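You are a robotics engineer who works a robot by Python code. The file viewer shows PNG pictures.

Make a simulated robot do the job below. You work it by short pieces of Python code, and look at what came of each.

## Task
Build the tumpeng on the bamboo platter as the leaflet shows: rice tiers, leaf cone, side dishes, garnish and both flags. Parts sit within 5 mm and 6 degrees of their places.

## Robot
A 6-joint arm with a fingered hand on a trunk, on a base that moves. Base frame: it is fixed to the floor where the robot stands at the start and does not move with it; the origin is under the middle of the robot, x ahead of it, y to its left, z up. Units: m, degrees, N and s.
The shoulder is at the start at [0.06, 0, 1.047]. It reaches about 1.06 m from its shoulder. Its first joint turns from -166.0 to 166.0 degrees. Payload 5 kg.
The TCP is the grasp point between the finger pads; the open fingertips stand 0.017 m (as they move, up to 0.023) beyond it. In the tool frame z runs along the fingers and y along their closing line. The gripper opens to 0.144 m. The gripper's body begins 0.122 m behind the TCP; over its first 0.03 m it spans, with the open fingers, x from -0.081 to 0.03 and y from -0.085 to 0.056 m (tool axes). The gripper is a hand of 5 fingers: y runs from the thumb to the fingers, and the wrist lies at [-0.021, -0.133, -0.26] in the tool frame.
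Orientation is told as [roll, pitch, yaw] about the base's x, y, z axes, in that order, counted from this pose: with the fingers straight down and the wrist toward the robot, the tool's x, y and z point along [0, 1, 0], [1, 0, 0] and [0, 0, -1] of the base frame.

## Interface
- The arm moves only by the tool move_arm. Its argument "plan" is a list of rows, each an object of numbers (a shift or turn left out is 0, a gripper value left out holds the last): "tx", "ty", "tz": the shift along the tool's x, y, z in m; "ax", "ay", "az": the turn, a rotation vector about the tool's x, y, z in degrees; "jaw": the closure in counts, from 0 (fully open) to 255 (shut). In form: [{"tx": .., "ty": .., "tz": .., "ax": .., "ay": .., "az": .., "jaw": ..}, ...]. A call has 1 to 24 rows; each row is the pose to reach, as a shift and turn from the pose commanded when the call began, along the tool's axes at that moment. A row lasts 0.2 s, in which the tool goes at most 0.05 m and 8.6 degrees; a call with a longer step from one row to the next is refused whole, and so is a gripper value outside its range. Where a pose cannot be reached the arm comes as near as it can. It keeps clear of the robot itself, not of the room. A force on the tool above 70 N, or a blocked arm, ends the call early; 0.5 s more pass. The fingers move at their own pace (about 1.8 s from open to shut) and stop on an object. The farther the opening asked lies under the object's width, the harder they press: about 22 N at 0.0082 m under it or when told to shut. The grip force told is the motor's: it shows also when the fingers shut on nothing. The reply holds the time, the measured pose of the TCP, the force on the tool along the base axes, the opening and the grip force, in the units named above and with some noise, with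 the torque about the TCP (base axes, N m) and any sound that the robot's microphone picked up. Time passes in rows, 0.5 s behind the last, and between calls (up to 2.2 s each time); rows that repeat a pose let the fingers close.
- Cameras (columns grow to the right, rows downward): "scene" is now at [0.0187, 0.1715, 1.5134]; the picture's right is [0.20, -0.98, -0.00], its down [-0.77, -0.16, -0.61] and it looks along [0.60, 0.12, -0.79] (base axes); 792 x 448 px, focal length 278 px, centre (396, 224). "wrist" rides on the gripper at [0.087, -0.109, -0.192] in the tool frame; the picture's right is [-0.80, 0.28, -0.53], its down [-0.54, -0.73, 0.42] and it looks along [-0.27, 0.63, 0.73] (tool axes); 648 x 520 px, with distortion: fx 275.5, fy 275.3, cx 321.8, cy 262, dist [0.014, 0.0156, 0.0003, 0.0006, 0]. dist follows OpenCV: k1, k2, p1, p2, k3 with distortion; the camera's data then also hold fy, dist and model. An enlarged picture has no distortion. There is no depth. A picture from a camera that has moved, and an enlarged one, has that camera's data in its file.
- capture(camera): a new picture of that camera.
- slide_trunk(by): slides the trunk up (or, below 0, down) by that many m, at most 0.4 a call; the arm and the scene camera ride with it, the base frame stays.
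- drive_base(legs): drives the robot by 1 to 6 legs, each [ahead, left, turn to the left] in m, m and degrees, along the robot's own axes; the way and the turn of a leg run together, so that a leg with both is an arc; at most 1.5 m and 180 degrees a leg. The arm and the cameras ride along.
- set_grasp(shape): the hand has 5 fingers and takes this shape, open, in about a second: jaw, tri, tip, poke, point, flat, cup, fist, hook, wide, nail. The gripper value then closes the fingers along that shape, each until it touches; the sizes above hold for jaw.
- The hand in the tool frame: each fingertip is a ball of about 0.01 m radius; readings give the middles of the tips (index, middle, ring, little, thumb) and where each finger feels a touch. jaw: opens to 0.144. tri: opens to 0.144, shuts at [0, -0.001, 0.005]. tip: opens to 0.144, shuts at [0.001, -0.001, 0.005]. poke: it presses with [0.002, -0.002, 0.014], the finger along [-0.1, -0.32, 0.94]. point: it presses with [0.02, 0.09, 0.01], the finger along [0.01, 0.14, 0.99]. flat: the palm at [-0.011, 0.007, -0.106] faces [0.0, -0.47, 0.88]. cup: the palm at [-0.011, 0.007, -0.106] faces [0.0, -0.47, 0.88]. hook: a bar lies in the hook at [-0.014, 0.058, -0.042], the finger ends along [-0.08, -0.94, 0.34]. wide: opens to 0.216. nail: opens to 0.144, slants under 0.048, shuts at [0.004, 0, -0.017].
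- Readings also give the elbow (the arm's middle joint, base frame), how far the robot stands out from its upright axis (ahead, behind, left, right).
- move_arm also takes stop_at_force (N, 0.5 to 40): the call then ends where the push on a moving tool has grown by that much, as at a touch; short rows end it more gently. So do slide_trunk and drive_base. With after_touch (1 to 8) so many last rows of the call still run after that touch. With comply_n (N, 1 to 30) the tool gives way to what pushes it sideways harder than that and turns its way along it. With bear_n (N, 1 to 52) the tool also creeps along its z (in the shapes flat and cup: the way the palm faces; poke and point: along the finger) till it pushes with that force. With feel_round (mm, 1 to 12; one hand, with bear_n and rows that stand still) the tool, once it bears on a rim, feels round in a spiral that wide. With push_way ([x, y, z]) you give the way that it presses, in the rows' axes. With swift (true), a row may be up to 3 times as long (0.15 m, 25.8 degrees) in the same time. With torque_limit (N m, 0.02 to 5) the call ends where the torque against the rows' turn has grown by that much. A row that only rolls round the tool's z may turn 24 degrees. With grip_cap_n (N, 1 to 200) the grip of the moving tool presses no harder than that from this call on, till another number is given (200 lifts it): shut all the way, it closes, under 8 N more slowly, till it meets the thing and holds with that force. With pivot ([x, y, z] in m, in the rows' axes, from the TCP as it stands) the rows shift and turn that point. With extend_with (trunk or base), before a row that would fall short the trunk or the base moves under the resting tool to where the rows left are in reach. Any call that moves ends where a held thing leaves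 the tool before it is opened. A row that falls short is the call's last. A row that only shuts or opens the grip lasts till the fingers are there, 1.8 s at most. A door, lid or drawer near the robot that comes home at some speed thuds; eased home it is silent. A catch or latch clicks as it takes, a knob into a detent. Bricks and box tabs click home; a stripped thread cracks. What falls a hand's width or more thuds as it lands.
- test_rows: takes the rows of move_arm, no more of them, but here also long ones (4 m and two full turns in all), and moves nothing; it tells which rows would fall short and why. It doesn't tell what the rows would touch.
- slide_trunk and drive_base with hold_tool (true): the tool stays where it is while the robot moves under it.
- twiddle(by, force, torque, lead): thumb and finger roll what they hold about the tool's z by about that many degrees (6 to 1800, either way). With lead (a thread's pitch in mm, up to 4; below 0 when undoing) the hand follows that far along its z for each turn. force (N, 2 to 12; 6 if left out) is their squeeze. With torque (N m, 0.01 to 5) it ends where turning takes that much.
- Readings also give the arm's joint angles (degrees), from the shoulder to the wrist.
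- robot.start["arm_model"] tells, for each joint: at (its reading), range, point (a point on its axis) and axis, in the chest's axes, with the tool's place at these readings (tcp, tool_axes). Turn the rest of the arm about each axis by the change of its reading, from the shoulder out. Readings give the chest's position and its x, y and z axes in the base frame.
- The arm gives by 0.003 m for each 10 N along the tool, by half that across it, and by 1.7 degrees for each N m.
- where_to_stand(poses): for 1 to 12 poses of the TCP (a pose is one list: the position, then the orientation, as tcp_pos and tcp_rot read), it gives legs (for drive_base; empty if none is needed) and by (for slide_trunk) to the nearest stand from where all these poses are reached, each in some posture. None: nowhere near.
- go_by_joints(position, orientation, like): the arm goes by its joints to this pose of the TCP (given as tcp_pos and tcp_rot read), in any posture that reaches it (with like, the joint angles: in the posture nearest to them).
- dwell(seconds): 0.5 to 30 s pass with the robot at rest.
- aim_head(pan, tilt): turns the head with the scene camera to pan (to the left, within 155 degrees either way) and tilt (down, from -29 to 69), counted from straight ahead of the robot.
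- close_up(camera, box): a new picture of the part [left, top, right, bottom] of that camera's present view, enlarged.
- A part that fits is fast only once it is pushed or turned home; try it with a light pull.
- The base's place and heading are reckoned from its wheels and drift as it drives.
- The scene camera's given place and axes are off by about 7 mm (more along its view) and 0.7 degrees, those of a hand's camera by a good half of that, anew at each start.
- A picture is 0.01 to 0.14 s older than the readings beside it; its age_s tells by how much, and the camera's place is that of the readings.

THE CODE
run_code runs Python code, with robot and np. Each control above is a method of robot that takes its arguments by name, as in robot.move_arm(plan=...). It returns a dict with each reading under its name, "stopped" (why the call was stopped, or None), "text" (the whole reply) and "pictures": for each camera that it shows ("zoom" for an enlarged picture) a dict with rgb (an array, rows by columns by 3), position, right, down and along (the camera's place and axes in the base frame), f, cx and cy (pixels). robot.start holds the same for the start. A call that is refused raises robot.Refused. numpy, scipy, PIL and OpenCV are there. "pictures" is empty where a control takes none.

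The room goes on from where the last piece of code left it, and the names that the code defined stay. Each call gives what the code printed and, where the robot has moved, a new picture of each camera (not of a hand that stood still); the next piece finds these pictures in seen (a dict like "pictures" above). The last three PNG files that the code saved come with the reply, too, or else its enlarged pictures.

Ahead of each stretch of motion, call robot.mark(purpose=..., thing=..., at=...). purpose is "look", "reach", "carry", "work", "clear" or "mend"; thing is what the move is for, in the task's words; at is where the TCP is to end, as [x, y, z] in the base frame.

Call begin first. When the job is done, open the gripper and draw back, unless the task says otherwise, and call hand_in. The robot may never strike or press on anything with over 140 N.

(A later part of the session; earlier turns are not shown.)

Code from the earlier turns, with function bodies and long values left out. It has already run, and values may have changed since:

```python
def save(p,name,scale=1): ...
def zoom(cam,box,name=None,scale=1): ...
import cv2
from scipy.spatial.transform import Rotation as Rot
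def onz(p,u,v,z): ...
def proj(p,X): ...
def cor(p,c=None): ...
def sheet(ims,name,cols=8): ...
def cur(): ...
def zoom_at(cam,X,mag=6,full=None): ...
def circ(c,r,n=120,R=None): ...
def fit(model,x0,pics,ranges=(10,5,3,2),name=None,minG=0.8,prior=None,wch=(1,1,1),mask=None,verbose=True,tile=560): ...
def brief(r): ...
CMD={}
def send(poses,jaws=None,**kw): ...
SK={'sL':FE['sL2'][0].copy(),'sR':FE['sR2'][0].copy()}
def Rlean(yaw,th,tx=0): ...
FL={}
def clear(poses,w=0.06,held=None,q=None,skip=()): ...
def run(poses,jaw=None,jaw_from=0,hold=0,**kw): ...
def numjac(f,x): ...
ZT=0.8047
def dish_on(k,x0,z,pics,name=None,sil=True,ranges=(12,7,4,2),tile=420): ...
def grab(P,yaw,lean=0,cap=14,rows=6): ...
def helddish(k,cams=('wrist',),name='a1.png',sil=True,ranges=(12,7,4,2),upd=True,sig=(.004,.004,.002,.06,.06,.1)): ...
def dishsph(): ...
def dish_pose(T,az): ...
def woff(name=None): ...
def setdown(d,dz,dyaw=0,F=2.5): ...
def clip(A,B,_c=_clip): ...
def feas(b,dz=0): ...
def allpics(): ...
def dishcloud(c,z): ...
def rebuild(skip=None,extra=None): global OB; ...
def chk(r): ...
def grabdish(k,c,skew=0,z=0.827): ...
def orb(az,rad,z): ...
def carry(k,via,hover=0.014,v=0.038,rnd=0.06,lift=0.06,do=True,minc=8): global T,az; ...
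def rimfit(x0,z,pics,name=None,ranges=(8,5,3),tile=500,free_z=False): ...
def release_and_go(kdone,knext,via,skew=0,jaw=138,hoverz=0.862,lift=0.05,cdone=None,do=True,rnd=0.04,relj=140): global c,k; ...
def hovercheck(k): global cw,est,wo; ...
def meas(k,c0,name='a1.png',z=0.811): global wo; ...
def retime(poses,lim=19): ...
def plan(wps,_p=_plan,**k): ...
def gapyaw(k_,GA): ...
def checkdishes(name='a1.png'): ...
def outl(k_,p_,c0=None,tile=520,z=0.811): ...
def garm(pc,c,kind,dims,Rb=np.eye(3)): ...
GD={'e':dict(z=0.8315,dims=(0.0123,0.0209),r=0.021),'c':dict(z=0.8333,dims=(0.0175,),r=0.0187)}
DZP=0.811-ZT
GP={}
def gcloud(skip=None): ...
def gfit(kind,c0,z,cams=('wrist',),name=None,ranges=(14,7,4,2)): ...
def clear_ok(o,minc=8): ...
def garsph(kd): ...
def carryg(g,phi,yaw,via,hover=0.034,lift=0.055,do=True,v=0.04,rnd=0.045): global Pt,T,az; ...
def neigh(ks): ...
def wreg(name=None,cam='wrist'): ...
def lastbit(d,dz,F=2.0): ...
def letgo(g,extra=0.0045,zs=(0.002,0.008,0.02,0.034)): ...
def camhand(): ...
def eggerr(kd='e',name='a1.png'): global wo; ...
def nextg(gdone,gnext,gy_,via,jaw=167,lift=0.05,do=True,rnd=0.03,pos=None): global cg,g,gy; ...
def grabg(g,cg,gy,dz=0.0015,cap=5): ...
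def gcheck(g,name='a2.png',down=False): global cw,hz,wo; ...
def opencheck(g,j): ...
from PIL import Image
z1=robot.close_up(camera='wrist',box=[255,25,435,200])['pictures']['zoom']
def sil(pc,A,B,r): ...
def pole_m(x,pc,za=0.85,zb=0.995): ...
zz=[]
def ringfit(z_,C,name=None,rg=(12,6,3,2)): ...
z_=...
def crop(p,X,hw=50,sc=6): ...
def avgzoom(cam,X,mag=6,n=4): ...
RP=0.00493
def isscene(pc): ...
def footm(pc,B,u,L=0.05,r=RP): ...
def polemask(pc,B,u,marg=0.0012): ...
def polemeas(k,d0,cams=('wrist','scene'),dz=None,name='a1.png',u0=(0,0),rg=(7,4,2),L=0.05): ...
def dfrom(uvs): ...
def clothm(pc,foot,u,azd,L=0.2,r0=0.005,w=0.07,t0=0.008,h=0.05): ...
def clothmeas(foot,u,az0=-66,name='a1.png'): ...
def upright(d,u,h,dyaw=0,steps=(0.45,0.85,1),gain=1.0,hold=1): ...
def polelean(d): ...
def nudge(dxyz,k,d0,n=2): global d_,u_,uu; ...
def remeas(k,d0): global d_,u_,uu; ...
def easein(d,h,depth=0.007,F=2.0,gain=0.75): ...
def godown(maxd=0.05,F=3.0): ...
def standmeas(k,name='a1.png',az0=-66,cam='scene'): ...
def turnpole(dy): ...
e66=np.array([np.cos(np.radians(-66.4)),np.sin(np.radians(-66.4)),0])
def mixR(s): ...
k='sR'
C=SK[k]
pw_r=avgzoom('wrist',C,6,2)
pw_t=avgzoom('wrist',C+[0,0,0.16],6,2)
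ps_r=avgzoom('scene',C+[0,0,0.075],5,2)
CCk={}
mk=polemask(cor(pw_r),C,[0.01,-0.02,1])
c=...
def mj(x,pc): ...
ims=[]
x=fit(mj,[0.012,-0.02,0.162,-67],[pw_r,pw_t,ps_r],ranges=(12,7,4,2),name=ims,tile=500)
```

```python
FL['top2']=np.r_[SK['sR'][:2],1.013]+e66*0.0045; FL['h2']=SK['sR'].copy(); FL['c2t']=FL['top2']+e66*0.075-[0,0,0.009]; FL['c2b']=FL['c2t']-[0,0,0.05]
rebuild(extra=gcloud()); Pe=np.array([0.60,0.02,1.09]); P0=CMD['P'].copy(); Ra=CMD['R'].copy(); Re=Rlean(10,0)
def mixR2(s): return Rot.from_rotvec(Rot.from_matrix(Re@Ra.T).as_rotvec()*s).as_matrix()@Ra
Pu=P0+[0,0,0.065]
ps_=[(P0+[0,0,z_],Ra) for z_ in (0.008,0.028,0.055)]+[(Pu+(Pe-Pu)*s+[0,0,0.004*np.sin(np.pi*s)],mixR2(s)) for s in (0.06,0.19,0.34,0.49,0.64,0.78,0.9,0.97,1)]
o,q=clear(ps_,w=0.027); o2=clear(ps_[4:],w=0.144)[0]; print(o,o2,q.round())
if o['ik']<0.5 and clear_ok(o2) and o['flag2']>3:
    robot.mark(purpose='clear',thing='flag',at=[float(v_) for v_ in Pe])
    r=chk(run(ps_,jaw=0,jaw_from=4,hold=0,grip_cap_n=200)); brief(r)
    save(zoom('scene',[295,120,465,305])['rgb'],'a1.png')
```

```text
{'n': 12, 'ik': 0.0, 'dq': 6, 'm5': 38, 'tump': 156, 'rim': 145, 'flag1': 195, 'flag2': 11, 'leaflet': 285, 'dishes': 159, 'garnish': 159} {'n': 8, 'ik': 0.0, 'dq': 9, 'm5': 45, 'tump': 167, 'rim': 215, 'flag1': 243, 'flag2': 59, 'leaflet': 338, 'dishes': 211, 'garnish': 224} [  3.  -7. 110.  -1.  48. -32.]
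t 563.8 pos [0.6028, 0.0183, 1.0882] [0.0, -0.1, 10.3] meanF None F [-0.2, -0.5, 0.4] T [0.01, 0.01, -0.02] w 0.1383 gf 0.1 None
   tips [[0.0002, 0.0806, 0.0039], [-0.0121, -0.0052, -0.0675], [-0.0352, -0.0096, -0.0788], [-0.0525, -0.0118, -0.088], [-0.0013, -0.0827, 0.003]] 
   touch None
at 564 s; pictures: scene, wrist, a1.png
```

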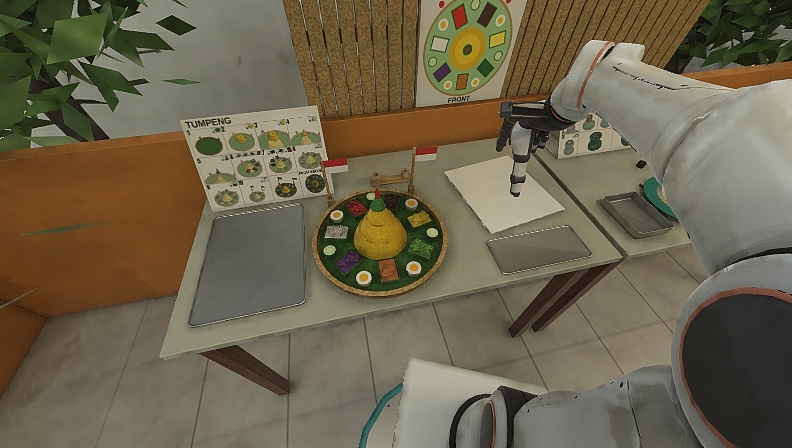

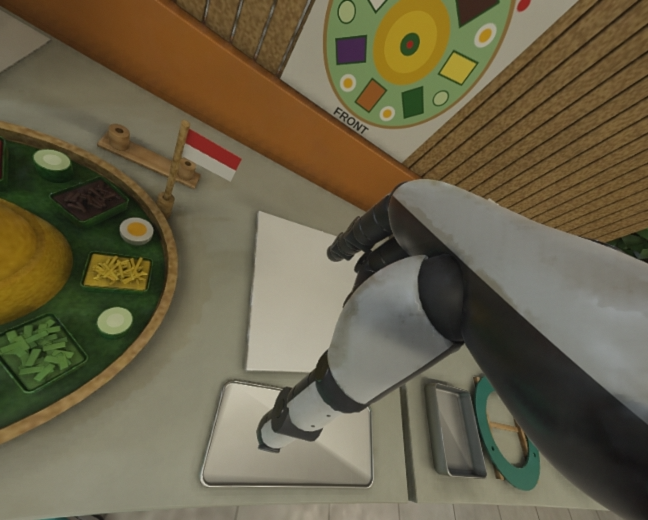

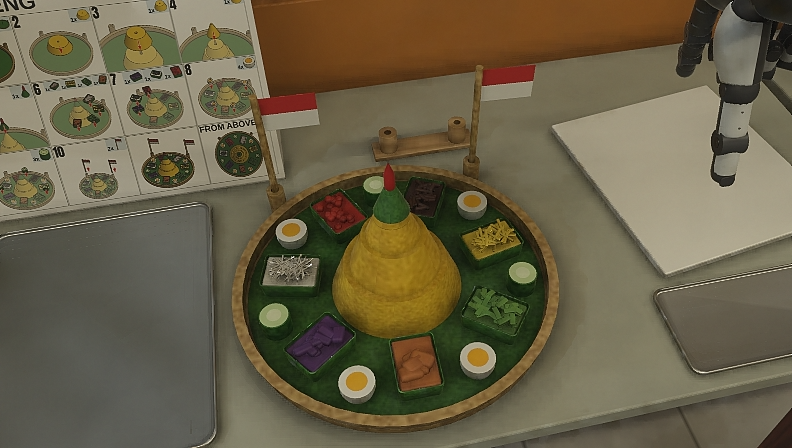

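```python
try: checkdishes()
except Exception as ex: print('cd',ex)
ims=[]
for k in GP:
    b=gfit(k[0],GP[k],GD[k[0]]['z']+DZP,('scene',),ims)[0]; print(k,((b-GP[k])*1000).round(1))
sheet([cv2.resize(i_,(220,220)) for i_ in ims],'g1.png',7)
x=standmeas('sL','f1.png'); x=standmeas('sR','f2.png')
C=SK['sR']; ims=[]
pw_r=avgzoom('wrist',C+[0,0,0.08],3,2); ps_r=avgzoom('scene',C+[0,0,0.085],5,2); CCk={}
for cm,p_ in (('wrist',pw_r),('scene',ps_r)):
    mk=polemask(cor(p_),C,[0,0,1]); CCk[cm]=np.r_[fit(lambda x,pc:[(proj(pc,circ([x[0],x[1],C[2]],r_,60)),True) for r_ in (0.00552,0.01193)],C[:2],[p_],ranges=(6,4,2),mask=mk,verbose=False,name=ims,tile=400),C[2]]
def mj2(x,pc):
    c=CCk['scene' if isscene(pc) else 'wrist']; u=np.array([x[0],x[1],1.]); u/=np.linalg.norm(u); mouth=c+[0.0002,-0.0004,0]; foot=mouth+u*(x[2]-0.2)
    return sil(pc,mouth+u*0.005,mouth+u*0.095,RP)+clothm(pc,foot,u,x[3])
x=fit(mj2,[0.008,-0.024,0.162,-67],[pw_r,ps_r],ranges=(8,4,2),name=ims,tile=400); sheet(ims,'a1.png',4)
print(CCk,'lean',np.degrees(x[:2]),'above mouth',x[2],'az',x[3])
```

```text
orange rad/tan mm [-0.2 -0.5] [ 0.  -1.2] deg -0.4 -0.3
green rad/tan mm [ 0.4 -1.2] [2.1 0.3] deg 0.7 0.8
yellow rad/tan mm [-0.7 -3.9] [ 0.7 -1.9] deg 0.6 0.4
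brown rad/tan mm [1.  0.6] [ 1.1 -0.5] deg -0.8 -0.5
red rad/tan mm [-2.2  0.8] [-1.1  1.7] deg 0.2 0.6
white rad/tan mm [-1.2  1. ] [-0.6 -0.4] deg -0.5 -0.6
purple rad/tan mm [0.1 0.8] [0.7 1.3] deg -1.5 -1.6
[0.3712 0.3364] n 145 inl 0.99
egg1 [-2.3  0. ]
[0.4297 0.2067] n 139 inl 0.99
egg2 [-0.2 -1.2]
[0.5755 0.4868] n 114 inl 0.97
egg3 [-1.  -0.3]
[0.6778 0.2556] n 107 inl 1.0
egg4 [-0.4  0.1]
[0.5636 0.1709] n 66 inl 1.0
cuc1 [-1.9 -1. ]
[0.681  0.3967] n 40 inl 1.0
cuc2 [-2.1  0.9]
[0.4374 0.4598] n 71 inl 0.99
cuc3 [-1.2 -0.8]
sL ring-map [-0.3 -0.2] lean 0.77 cloth az -66.4 want -66.3 top z 1.0102 w 0.07
sR ring-map [-0.5 -0.3] lean 1.44 cloth az -67.6 want -66.3 top z 1.0134 w 0.0701
[  0.0081  -0.0234   0.1636 -67.7506] n 391 inl 0.96
{'wrist': array([0.7472, 0.2688, 0.8501]), 'scene': array([0.7462, 0.2692, 0.8501])} lean [ 0.4667 -1.3394] above mouth 0.16356872189072866 az -67.75056728624128
at 564 s; pictures: f1.png, f2.png, a1.png
```

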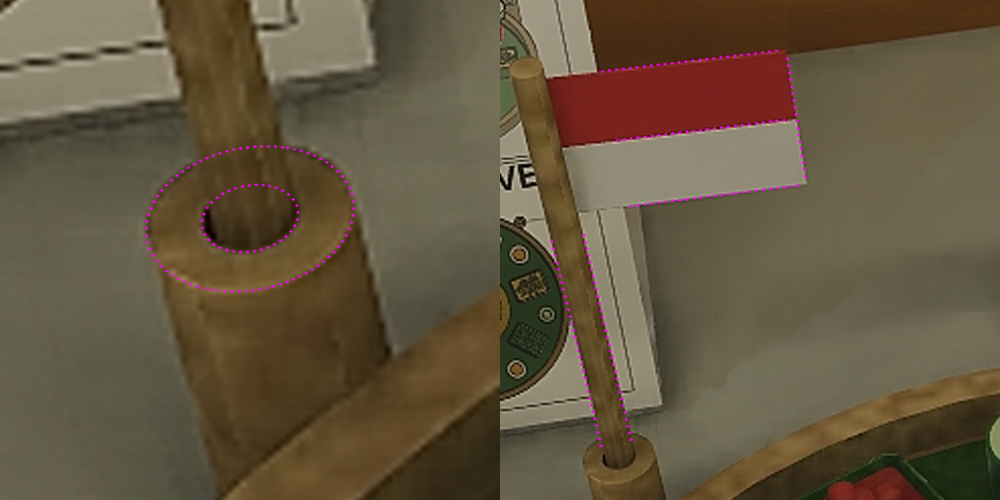

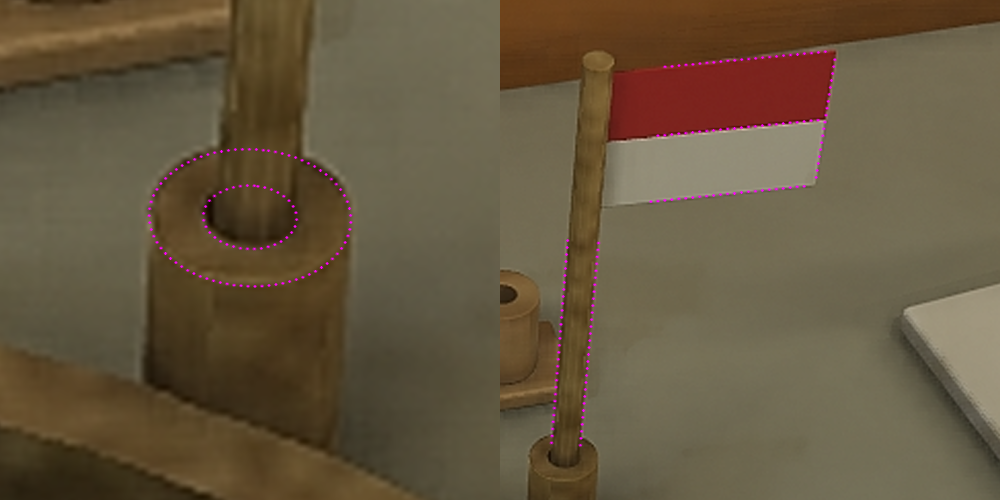

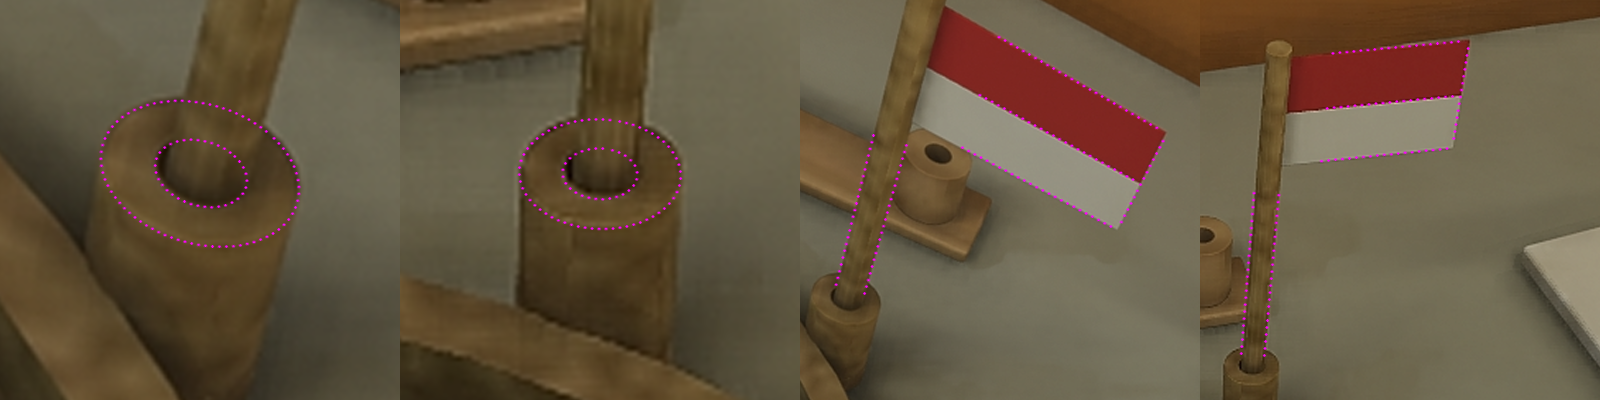

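```python
import glob,os
print(os.getcwd(), glob.glob('**/1526_zoom.png',recursive=True), glob.glob('/tmp/**/1526_zoom.png',recursive=True))
print(type(z_), z_.keys() if isinstance(z_,dict) else z_, zz[0].shape)
if isinstance(z_,dict): print({k_:v_ for k_,v_ in z_.items() if k_!='rgb'})
im=zz[0][190:300,15:150].astype('f4'); im=np.clip(im*3.5,0,255).astype('u1'); save(cv2.resize(im,None,fx=7,fy=7,interpolation=cv2.INTER_CUBIC),'a1.png')
p1=zoom('wrist',[0,329,108,415.6]); print({k_:v_ for k_,v_ in p1.items() if k_!='rgb'})
```

```text
/workdir/runs/start0 ['pics/1526_zoom.png'] []
<class 'dict'> dict_keys(['position', 'right', 'down', 'along', 'f', 'cx', 'cy', 'age_s', 'rgb', '_lab']) (520, 648, 3)
{'position': array([0.6605, 0.4377, 1.2265]), 'right': array([ 0.5841, -0.6122,  0.533 ]), 'down': array([-0.4443, -0.7907, -0.4211]), 'along': array([ 0.6792,  0.0092, -0.7339]), 'f': 1668.8, 'cx': 584.3, 'cy': -998.2, 'age_s': 0.034, '_lab': array([[[40.8508,  6.1719, 24.7656],
        [40.8508,  6.1719, 24.7656],
        [40.7288,  5.625 , 25.1406],
        ...,
        [49.7803, -1.6562, 11.6719],
        [49.7559, -1.8281, 12.2344],
        [49.7559, -1.8281, 12.2344]],

       [[40.8508,  6.1719, 24.7656],
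        [40.8508,  6.1719, 24.7656],
        [41.1316,  5.5781, 25.1094],
        ...,
        [49.7803, -1.6562, 11.6719],
        [49.7803, -1.6562, 11.6719],
        [49.7559, -1.8281, 12.2344]],

       [[41.2415,  6.0312, 25.2656],
        [41.2415,  6.0312, 25.2656],
        [41.1316,  5.5781, 25.1094],
        ...,
        [50.0854, -2.0625, 11.5312],
        [50.061 , -2.2344, 12.0781],
        [50.061 , -2.2344, 12.0781]],

       ...,

       [[12.5488, -9.4844, 10.0469],
        [12.5488, -9.4844, 10.0469],
        [12.5488, -9.4844, 10.0469],
        ...,
        [49.646 , -2.3906, 12.6406],
        [49.6704, -2.2344, 12.0938],
        [50.0366, -2.3906, 12.625 ]],

       [[12.146 , -9.0625, 10.1406],
        [12.5305, -9.6875, 10.6719],
        [12.5488, -9.4844, 10.0469],
        ...,
        [49.646 , -2.3906, 12.6406],
        [49.646 , -2.3906, 12.6406],
        [50.0183, -2.5625, 13.1719]],

       [[12.1216, -9.2656, 10.7656],
        [12.1216, -9.2656, 10.7656],
        [12.5305, -9.6875, 10.6719],
        ...,
        [49.3408, -1.9844, 12.7969],
        [49.646 , -2.3906, 12.6406],
        [49.9268, -2.9688, 13.0469]]], shape=(520, 648, 3), dtype=float32)}
{'position': array([0.4808, 0.0839, 1.2793]), 'right': array([ 0.4216, -0.7329,  0.5338]), 'down': array([-0.6161, -0.6635, -0.4244]), 'along': array([ 0.6653, -0.1499, -0.7314]), 'f': 1665.2, 'cx': 1888.0, 'cy': -387.6, 'age_s': 0.033}
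at 564 s; pictures: a1.png
```

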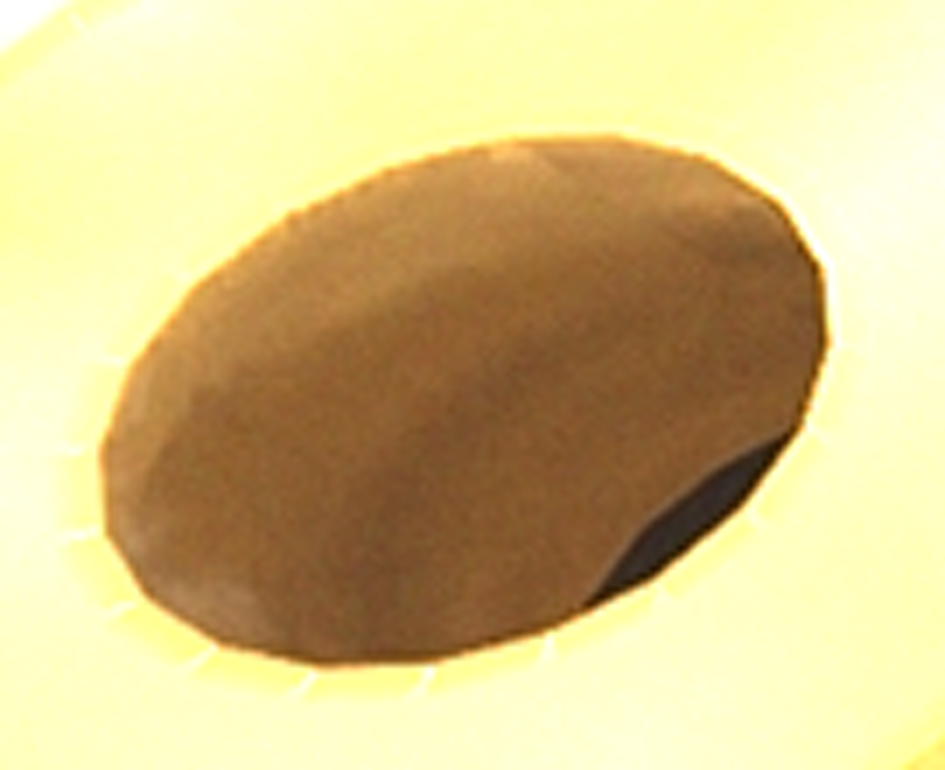

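```python
I=Image.open('pics/1526_zoom.png'); print(I.info)
pL=dict(z_); pL.pop('_lab',None); pL['rgb']=zz[0]
# same camera place and axes as the right socket's picture; f, cx, cy follow from the ring
def setp(x): q=dict(pL); q['f'],q['cx'],q['cy']=x; return cor(q)
CL=np.array([0.63281,0.5294,0.8501])
from scipy.optimize import least_squares
s=least_squares(lambda x:proj(setp([1665.2,x[0],x[1]]),np.array([0.6327,0.5288,0.8501]))[0]-[83.9688,250.6059],[1888,-300]); pc=setp([1665.2,*s.x]); print(s.x)
pts=np.array([(592,590),(620,553),(645,522),(685,494),(725,464),(770,440)])/7+[15,190]
for D in (0.036,0.038,0.040,0.042,0.044,0.046,0.05):
    print(D,[round(float(np.linalg.norm(onz(pc,u_v[0],u_v[1],0.8501-D)[:2]-CL[:2]))*1000,2) for u_v in pts])
rim=np.array([(105,455),(215,648),(430,663),(650,585),(826,340),(780,200),(615,137),(290,215)])/7+[15,190]
print('mouth',[round(float(np.linalg.norm(onz(pc,u_v[0],u_v[1],0.8501)[:2]-CL[:2]))*1000,2) for u_v in rim])
```

```text
{}
[1888.8669 -384.5266]
0.036 [4.79, 4.71, 4.75, 4.62, 4.67, 4.69]
0.038 [5.25, 5.2, 5.25, 5.12, 5.16, 5.15]
0.04 [5.72, 5.69, 5.75, 5.62, 5.65, 5.62]
0.042 [6.19, 6.18, 6.25, 6.12, 6.14, 6.09]
0.044 [6.67, 6.68, 6.75, 6.62, 6.64, 6.57]
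0.046 [7.15, 7.17, 7.25, 7.12, 7.13, 7.05]
0.05 [8.12, 8.16, 8.25, 8.13, 8.12, 8.02]
mouth [5.51, 5.65, 5.51, 5.54, 5.42, 5.56, 5.52, 5.56]
at 564 s; pictures: none, as the robot has not moved
```

```python
im=z1['rgb'][140:310,300:440]; save(cv2.resize(im,None,fx=7,fy=7,interpolation=cv2.INTER_CUBIC),'a1.png'); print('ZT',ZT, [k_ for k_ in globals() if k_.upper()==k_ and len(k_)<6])
# outer lower end of the left socket in the earlier picture
im=cv2.resize(zz[0][150:370,0:300],None,fx=3,fy=3,interpolation=cv2.INTER_CUBIC); im=np.clip(im.astype('f4')*1.8,0,255).astype('u1')
for zb,col in ((0.81,(255,0,255)),(0.80,(0,255,255))):
    for u_v in proj(pc,circ([CL[0],CL[1],zb],0.012,60)): cv2.circle(im,(int(u_v[0]*3),int((u_v[1]-150)*3)),1,col,-1)
save(im,'a2.png')
```

```text
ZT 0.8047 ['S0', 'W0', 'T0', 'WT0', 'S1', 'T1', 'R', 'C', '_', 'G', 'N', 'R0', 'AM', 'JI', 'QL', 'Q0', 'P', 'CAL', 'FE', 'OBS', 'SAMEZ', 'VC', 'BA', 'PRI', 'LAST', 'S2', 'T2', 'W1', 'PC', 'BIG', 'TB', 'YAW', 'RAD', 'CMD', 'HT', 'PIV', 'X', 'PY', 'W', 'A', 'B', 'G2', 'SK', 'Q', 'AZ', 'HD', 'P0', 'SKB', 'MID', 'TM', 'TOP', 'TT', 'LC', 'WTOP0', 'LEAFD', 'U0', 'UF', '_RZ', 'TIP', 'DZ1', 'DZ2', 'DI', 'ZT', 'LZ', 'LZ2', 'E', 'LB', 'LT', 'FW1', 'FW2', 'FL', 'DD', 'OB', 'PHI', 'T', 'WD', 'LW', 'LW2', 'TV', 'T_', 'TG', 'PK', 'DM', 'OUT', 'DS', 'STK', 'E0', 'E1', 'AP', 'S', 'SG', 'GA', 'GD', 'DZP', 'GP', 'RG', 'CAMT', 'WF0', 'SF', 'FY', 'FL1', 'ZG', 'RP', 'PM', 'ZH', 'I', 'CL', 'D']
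at 564 s; pictures: a1.png, a2.png
```

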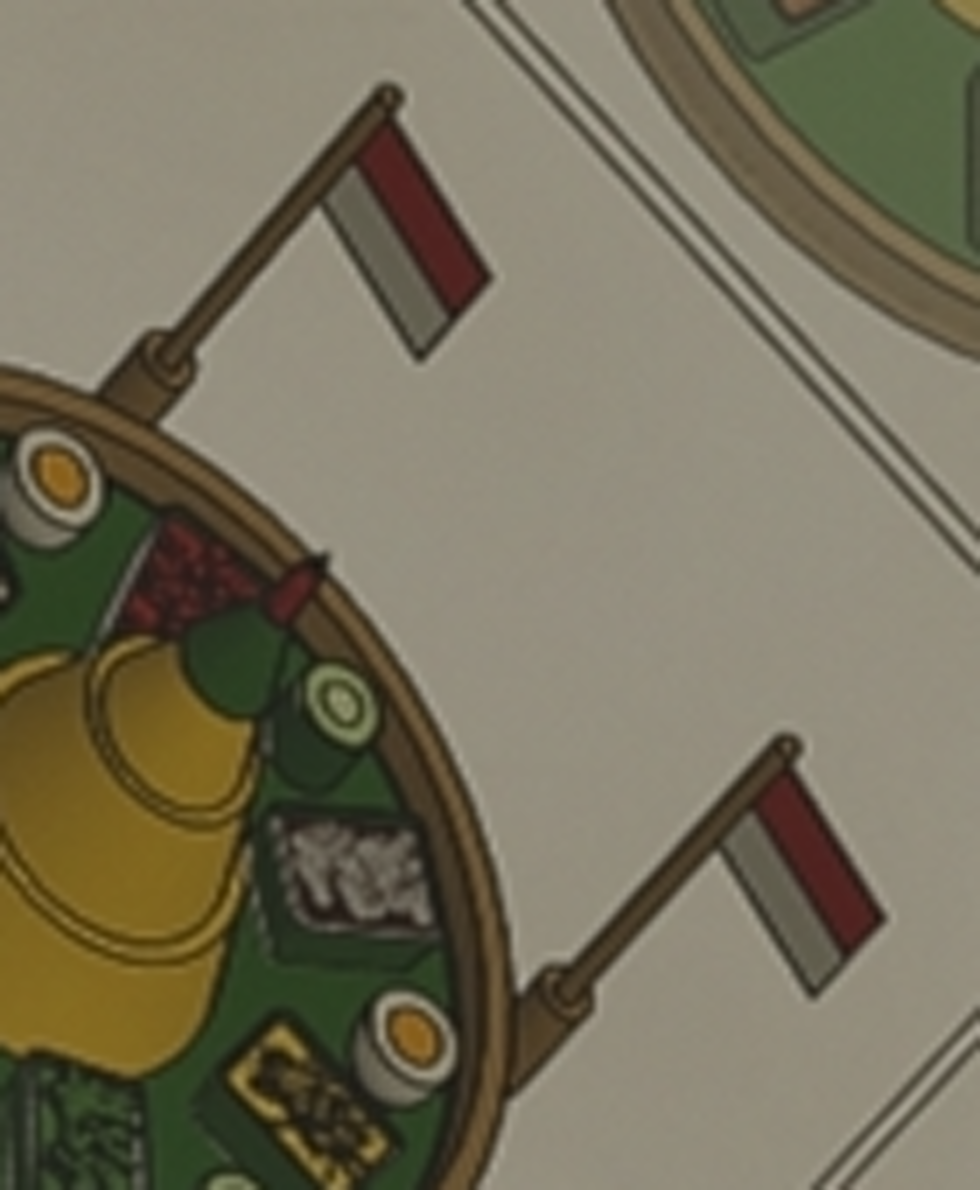

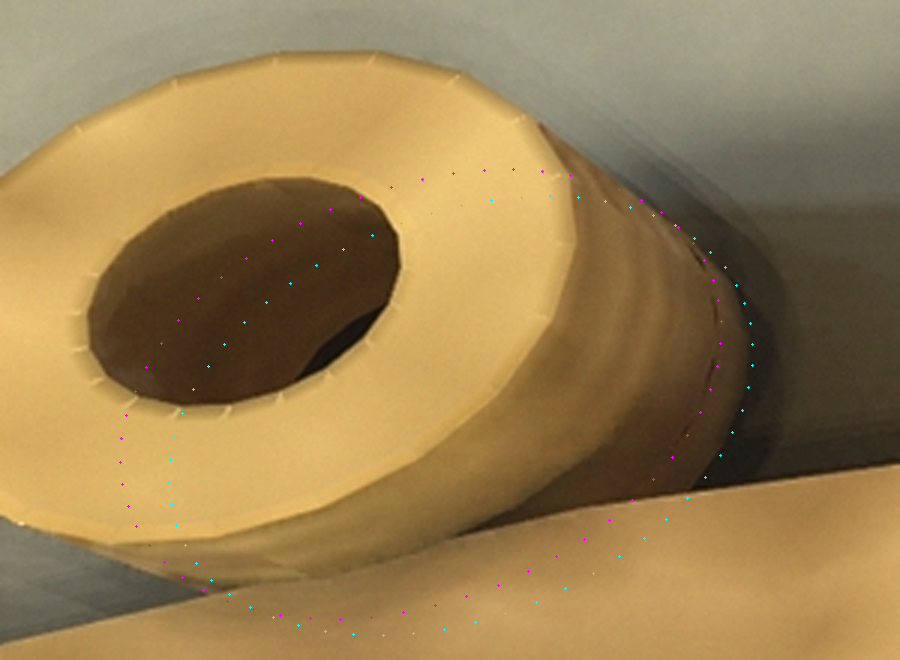

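```python
top=np.array([0.7475,0.2662,1.0128]); FL['top2']=top.copy(); rebuild(extra=gcloud())
Rg=Rlean(22.8,1.4); u=-Rg[:,2]; Pg=top-u*0.013-Rg@[0,-0.0005,0.005]; P0=CMD['P'].copy(); Ra=CMD['R'].copy()
def mixR3(s): return Rot.from_rotvec(Rot.from_matrix(Rg@Ra.T).as_rotvec()*s).as_matrix()@Ra
Pu=Pg+u*0.06
ps_=[(P0+(Pu-P0)*s,mixR3(s)) for s in (0.06,0.19,0.34,0.49,0.64,0.79,0.92)]+[(Pg+u*0.05+(P0-Pu)*0.015,Rg),(Pg+u*0.036,Rg),(Pg+u*0.032,Rg)]
o,q=clear(ps_,w=0.06); print(o,q.round())
if clear_ok(o):
    robot.mark(purpose='mend',thing='flag',at=[float(v_) for v_ in Pg])
    r=chk(run(ps_,jaw=212,jaw_from=0,hold=2)); brief(r)
    zt_=zoom_at('wrist',top,6); ims=[]
    xc=fit(lambda x,pc:[(proj(pc,circ([x[0],x[1],top[2]],x[2],60)),True)],[*top[:2],0.0049],[zt_],ranges=(16,8,4,2),name=ims,tile=520)
    Pc,R=camhand(); tt=R.T@(np.r_[xc[:2],top[2]]-Pc); print('top in tool',tt,Pc,cur()[0],CMD['P'])
    save(np.hstack([zt_['rgb'],ims[0]]),'a1.png')
```

```text
{'n': 10, 'ik': 0.0, 'dq': 6, 'm5': 47, 'tump': 173, 'rim': 173, 'flag1': 204, 'flag2': 32, 'leaflet': 296, 'dishes': 186, 'garnish': 184} [-19.  26.  76.  -7.  47. -19.]
t 567.1 pos [0.7497, 0.2661, 1.0357] [1.3, -0.2, 22.8] meanF  [0.12, -0.07, -0.15] F [-0.4, -0.3, -0.2] T [0.05, -0.03, 0.04] w 0.0229 gf 0.0 None
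   tips [[0.001, 0.0225, 0.0048], [-0.0121, -0.0052, -0.0675], [-0.0353, -0.0103, -0.0786], [-0.051, -0.0122, -0.0889], [0.0005, -0.0238, 0.0049]] 
   touch None
[0.7479 0.2662 0.0048] n 58 inl 0.88
top in tool [ 0.0013 -0.0037  0.0229] [0.7519 0.2658 1.0357] [0.7497 0.2661 1.0357] [0.7482 0.2659 1.0368]
at 567 s; pictures: scene, wrist, a1.png
```

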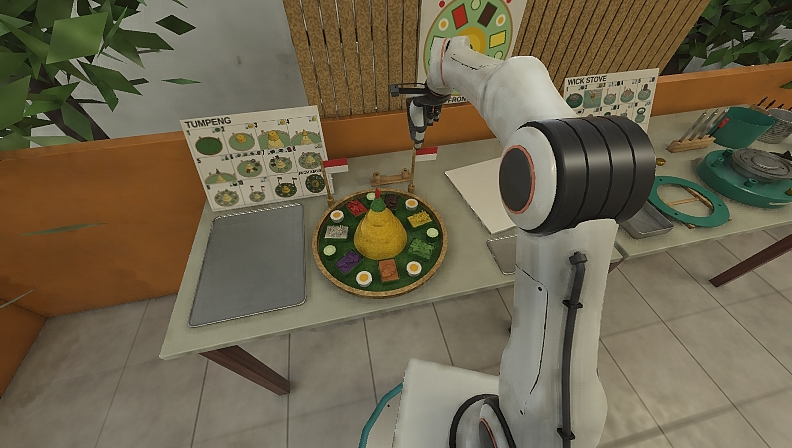

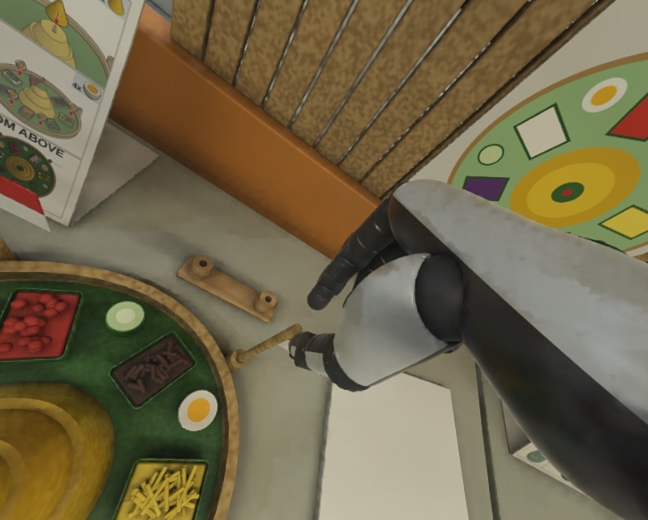

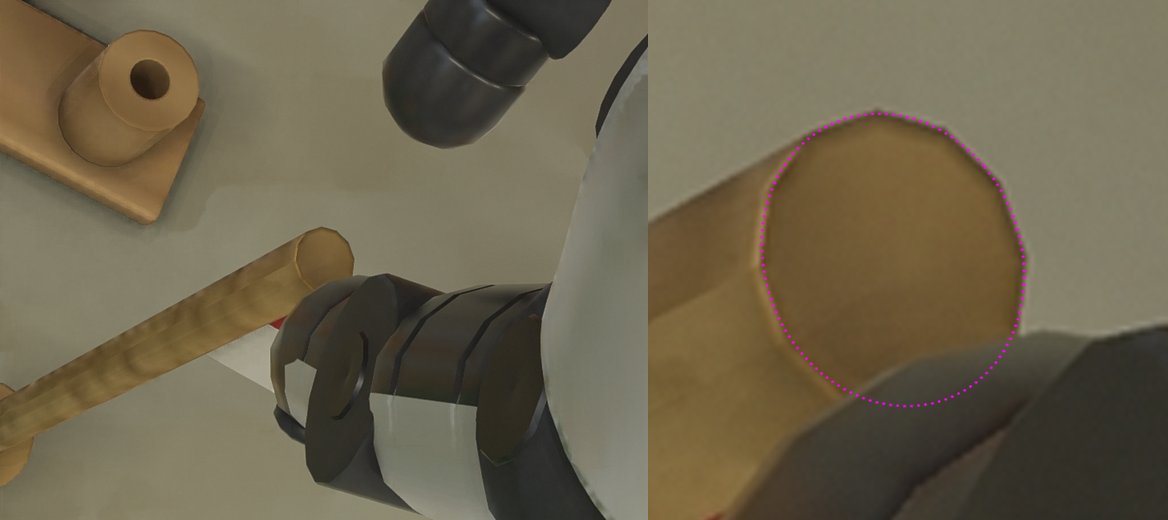

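```python
Rg=CMD['R'].copy(); Pg=CMD['P']+R@np.array([0.0006,-0.0023,tt[2]+0.0090]); u=-Rg[:,2]
r=chk(send([(Pg+u*0.02,Rg),(Pg+u*0.008,Rg),(Pg+u*0.002,Rg),(Pg,Rg),(Pg,Rg)])); brief(r)
zt2=zoom_at('wrist',np.r_[xc[:2],top[2]],6); ims=[]
xc2=fit(lambda x,pc:[(proj(pc,circ([x[0],x[1],top[2]],x[2],60)),True)],[*xc[:2],0.0049],[zt2],ranges=(16,8,4,2),name=ims,tile=520)
Pc,R=camhand(); print('top in tool',R.T@(np.r_[xc2[:2],top[2]]-Pc),Pc,CMD['P'])
save(np.hstack([zt2['rgb'],ims[0]]),'a1.png')
```

```text
t 568.1 pos [0.7469, 0.2643, 1.0035] [1.4, -0.1, 22.8] meanF None F [-0.1, 0.4, 0.2] T [0.01, 0.0, -0.01] w 0.0229 gf 0.1 None
   tips [[0.001, 0.0225, 0.0048], [-0.0121, -0.0052, -0.0675], [-0.0353, -0.0103, -0.0786], [-0.051, -0.0122, -0.0889], [0.0005, -0.0238, 0.0049]] 
   touch None
[0.7469 0.2665 0.0049] n 60 inl 0.82
top in tool [ 0.001  -0.0005 -0.01  ] [0.7477 0.266  1.0028] [0.7457 0.2662 1.0049]
at 568 s; pictures: scene, wrist, a1.png
```

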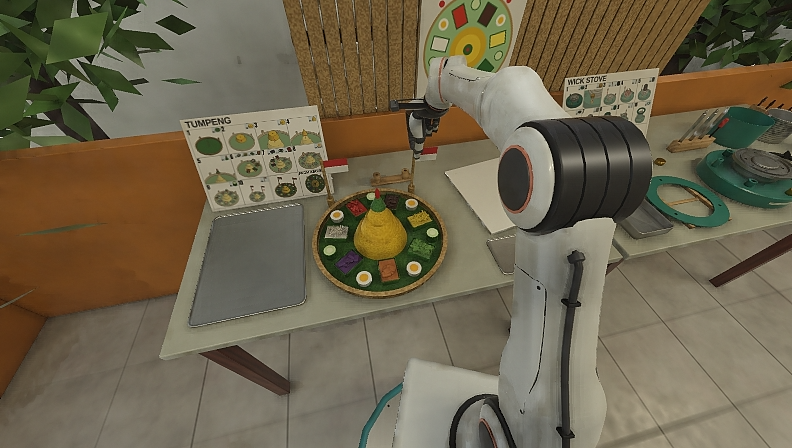

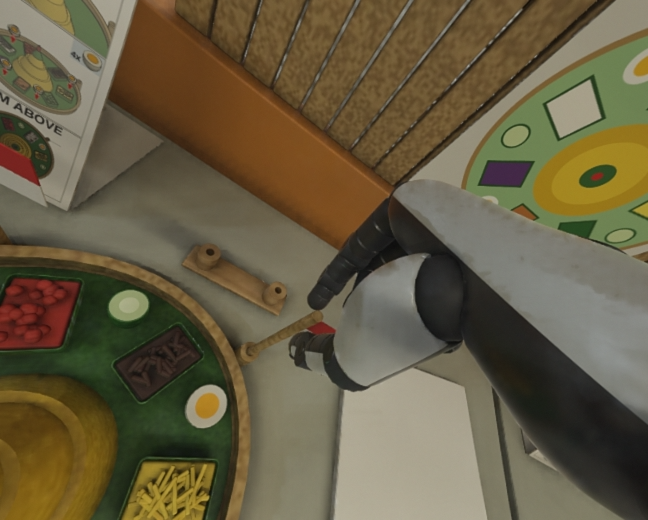

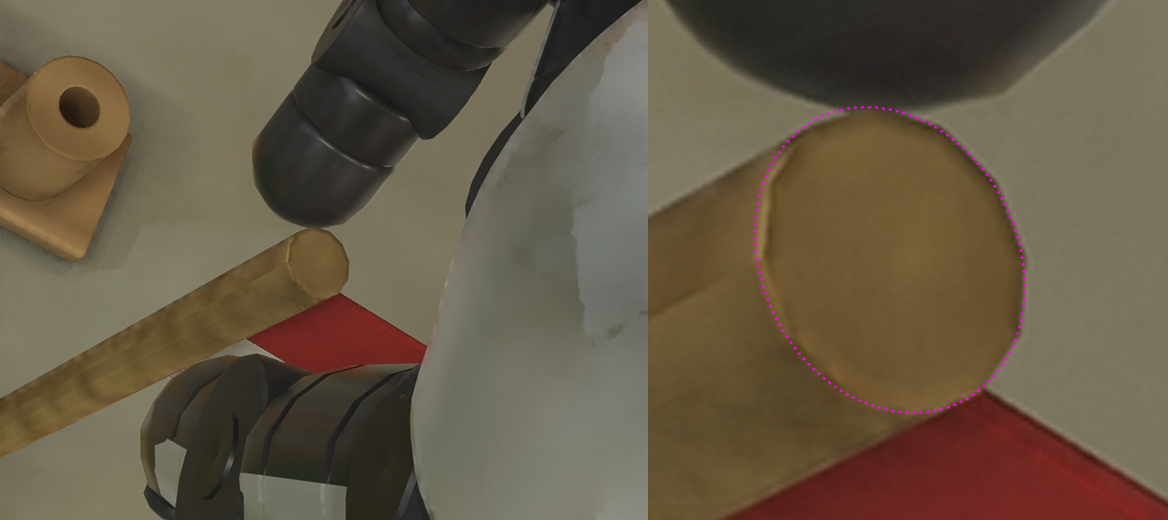

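```python
r=chk(send([(CMD['P'],CMD['R'])]*2,[255]*2,grip_cap_n=7)); brief(r); x=standmeas('sR','a1.png')
if r['width']>0.002 and r.get('touch'):
    P0=CMD['P'].copy(); sh=np.array([-0.0010,0.0038,0]); Rv=Rlean(23.6,0)
    robot.mark(purpose='work',thing='flag',at=[float(v_) for v_ in P0+sh-[0,0,0.004]])
    r=chk(send([(P0+sh*0.7,Rlean(23.3,0.4)),(P0+sh-[0,0,0.0005],Rv),(P0+sh-[0,0,0.0018],Rv),(P0+sh-[0,0,0.003],Rv)]+[(P0+sh-[0,0,0.004],Rv)]*3)); brief(r); x=standmeas('sR','a2.png')
```

```text
t 569.8 pos [0.7471, 0.2642, 1.0038] [1.3, -0.2, 22.8] meanF  [0.1, -0.11, -0.04] F [0.1, -0.4, -0.3] T [0.05, -0.04, 0.04] w 0.0076 gf 6.9 None
   tips [[0.0009, 0.0133, 0.0057], [-0.0118, -0.005, -0.0759], [-0.0348, -0.0096, -0.0877], [-0.0511, -0.0102, -0.0952], [-0.0001, -0.0147, 0.0045]] 
   touch  [[-0.0001, 0.0054, 0.0061], -, -, -, [0.0008, -0.0058, 0.0042]]
sR ring-map [-0.5 -0.4] lean 1.28 cloth az -69.1 want -66.3 top z 1.0136 w 0.0701
t 571.4 pos [0.7473, 0.2697, 1.0031] [0.2, -0.4, 23.6] meanF  [0.26, 0.18, 4.15] F [-0.2, -0.1, 3.8] T [-0.03, -0.02, -0.01] w 0.0076 gf 6.6 None
   tips [[0.0009, 0.0133, 0.0057], [-0.012, -0.0031, -0.0836], [-0.0351, -0.0058, -0.0935], [-0.0517, -0.0078, -0.0993], [-0.0001, -0.0147, 0.0045]] 
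   touch  [[0.0005, 0.005, 0.0059], -, -, -, [0.0012, -0.0053, 0.0038]]
sR ring-map [-0.5 -0.4] lean 0.04 cloth az -68.3 want -66.3 top z 1.0112 w 0.0706
at 571 s; pictures: scene, wrist, a1.png, a2.png
```

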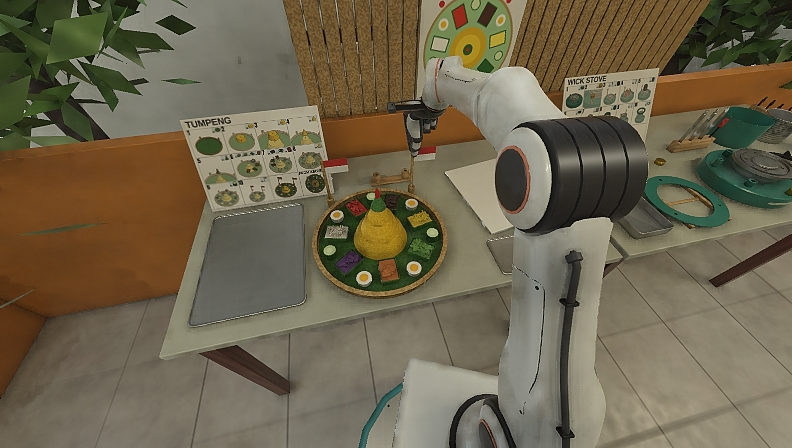

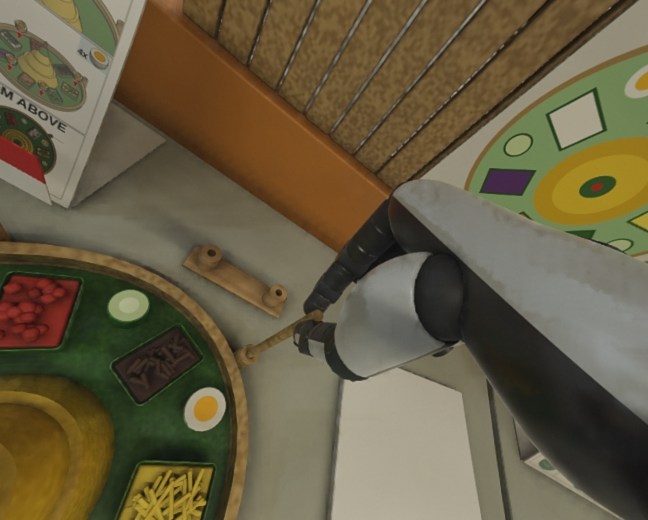

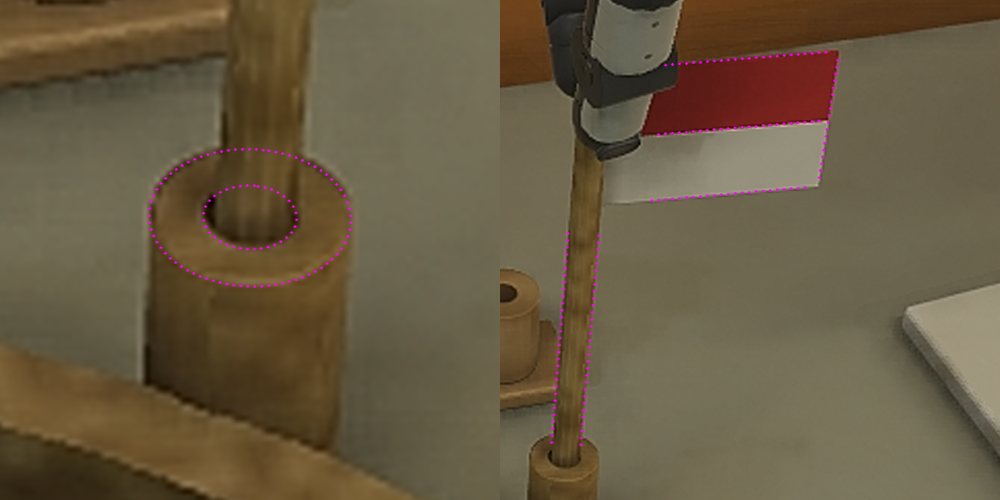

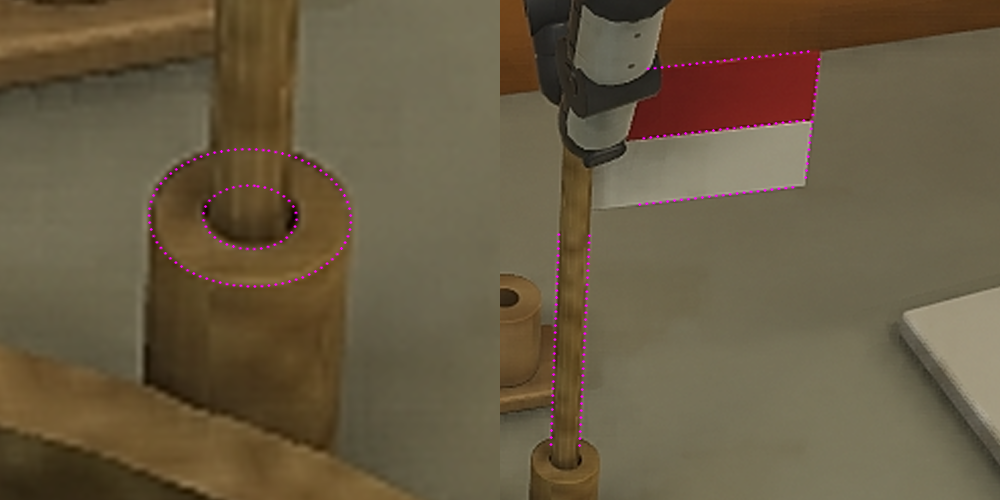

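```python
Pn,Rn=turnpole(1.3); r=chk(send([(Pn+[0,0,0.0004],Rn)]))
robot.mark(purpose='clear',thing='flag',at=[0.60,0.02,1.09])
r=chk(send([(CMD['P'],CMD['R'])]*2,[212,212])); brief(r); x=standmeas('sR','a1.png')
```

```text
t 574.0 pos [0.7471, 0.2695, 1.003] [0.2, -0.4, 25.2] meanF  [0.02, 0.07, 0.57] F [-0.3, 1.0, -0.6] T [0.01, 0.01, 0.01] w 0.0251 gf 0.1 None
   tips [[0.0014, 0.0215, 0.006], [-0.0128, -0.0064, -0.0685], [-0.0345, -0.0102, -0.079], [-0.0523, -0.0107, -0.0883], [0.001, -0.0232, 0.0043]] 
   touch None
sR ring-map [-0.4 -0.4] lean 1.84 cloth az -68.4 want -66.3 top z 1.0121 w 0.0705
at 574 s; pictures: scene, wrist, a1.png
```

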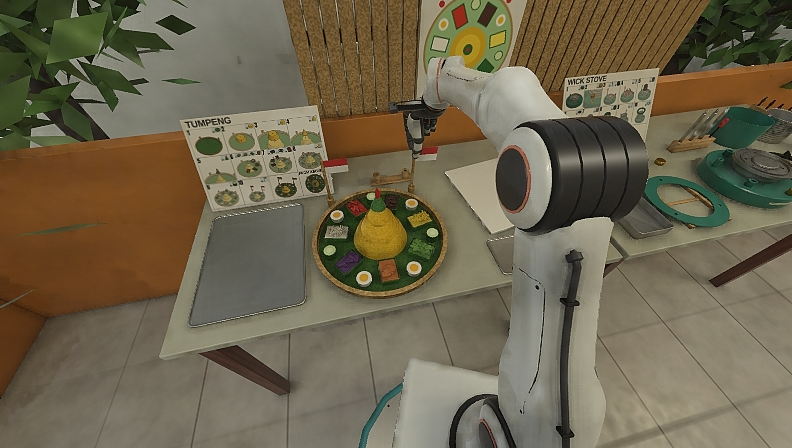

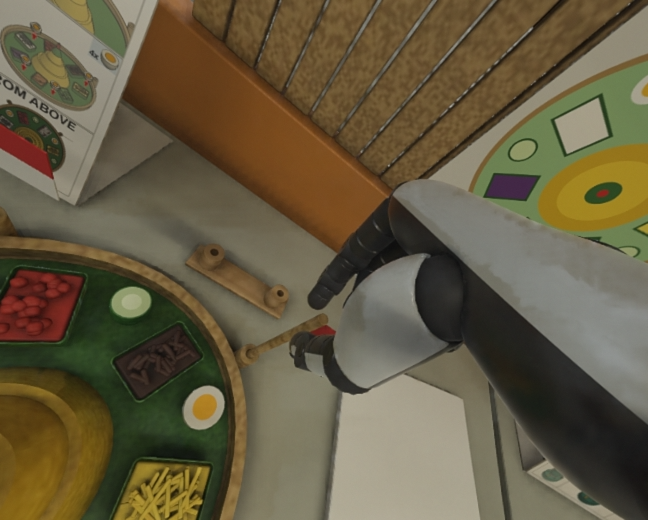

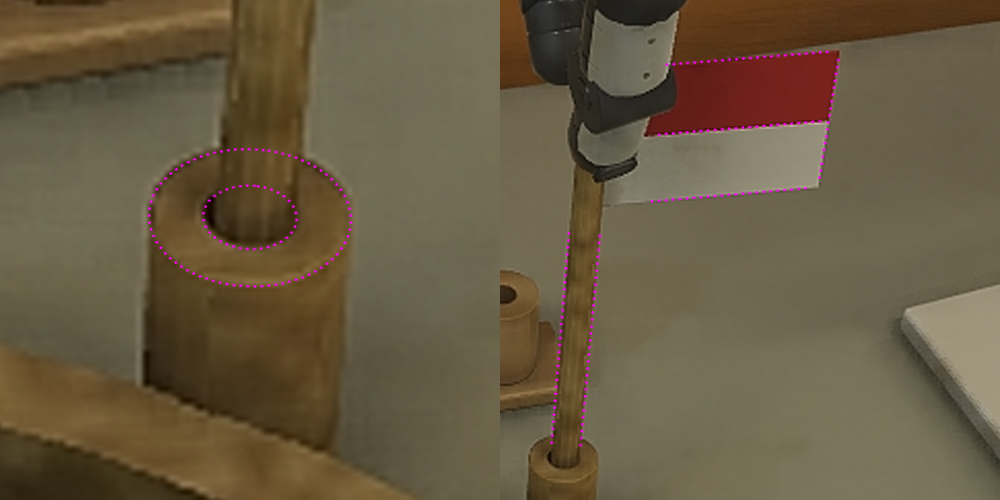

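```python
top=np.array([0.7485,0.2641,1.011]); zt2=zoom_at('wrist',top,6); ims=[]
xc2=fit(lambda x,pc:[(proj(pc,circ([x[0],x[1],top[2]],x[2],60)),True)],[*top[:2],0.0049],[zt2],ranges=(20,10,5,2),name=ims,tile=520)
Pc,R=camhand(); tt=R.T@(np.r_[xc2[:2],top[2]]-Pc); print('top in tool',tt,Pc,cur()[0],CMD['P'])
save(np.hstack([zt2['rgb'],ims[0]]),'a1.png')
```

```text
[0.7492 0.2653 0.005 ] n 61 inl 0.85
top in tool [-0.0041 -0.0008 -0.0095] [0.7482 0.2695 1.0016] [0.7471 0.2695 1.003 ] [0.7446 0.27   1.0013]
at 574 s; pictures: a1.png
```

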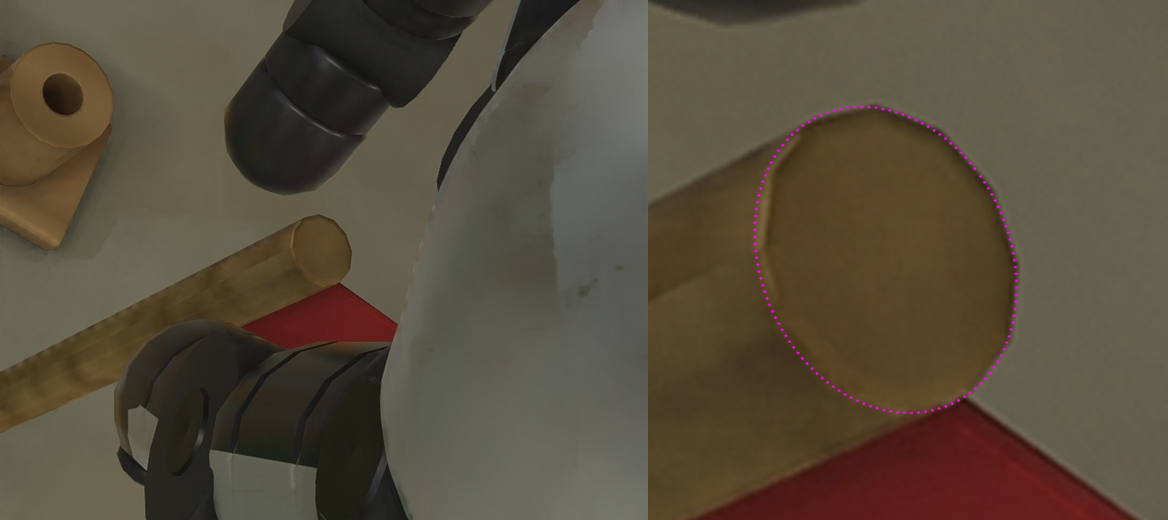

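```python
robot.mark(purpose='mend',thing='flag',at=[float(v_) for v_ in CMD['P']])
Rg=Rlean(24.9,1.5); Pg=CMD['P']+R@np.array([-0.0045,0,0])+[0,0,0.0003]
r=chk(send([((CMD['P']+Pg)/2,Rlean(24.9,0.75)),(Pg,Rg),(Pg,Rg),(Pg,Rg)],[None,None,255,255],grip_cap_n=7)); brief(r); x=standmeas('sR','a1.png')
save(zoom_at('wrist',top,6)['rgb'],'a2.png')
```

```text
t 576.3 pos [0.7489, 0.2664, 1.0] [1.4, -0.2, 25.1] meanF  [0.22, -0.14, 0.43] F [0.6, 0.6, -0.1] T [-0.01, -0.01, -0.05] w 0.0073 gf 6.8 None
   tips [[0.0015, 0.0099, 0.0061], [-0.0111, -0.0053, -0.0732], [-0.0352, -0.0097, -0.0841], [-0.0507, -0.0111, -0.0915], [-0.0003, -0.0152, 0.0039]] 
   touch  [[0.0007, 0.0032, 0.0058], -, -, -, [0.0008, -0.0076, 0.0041]]
sR ring-map [-0.6 -0.4] lean 1.68 cloth az -69.6 want -66.3 top z 1.0131 w 0.0704
at 576 s; pictures: scene, wrist, a1.png, a2.png
```

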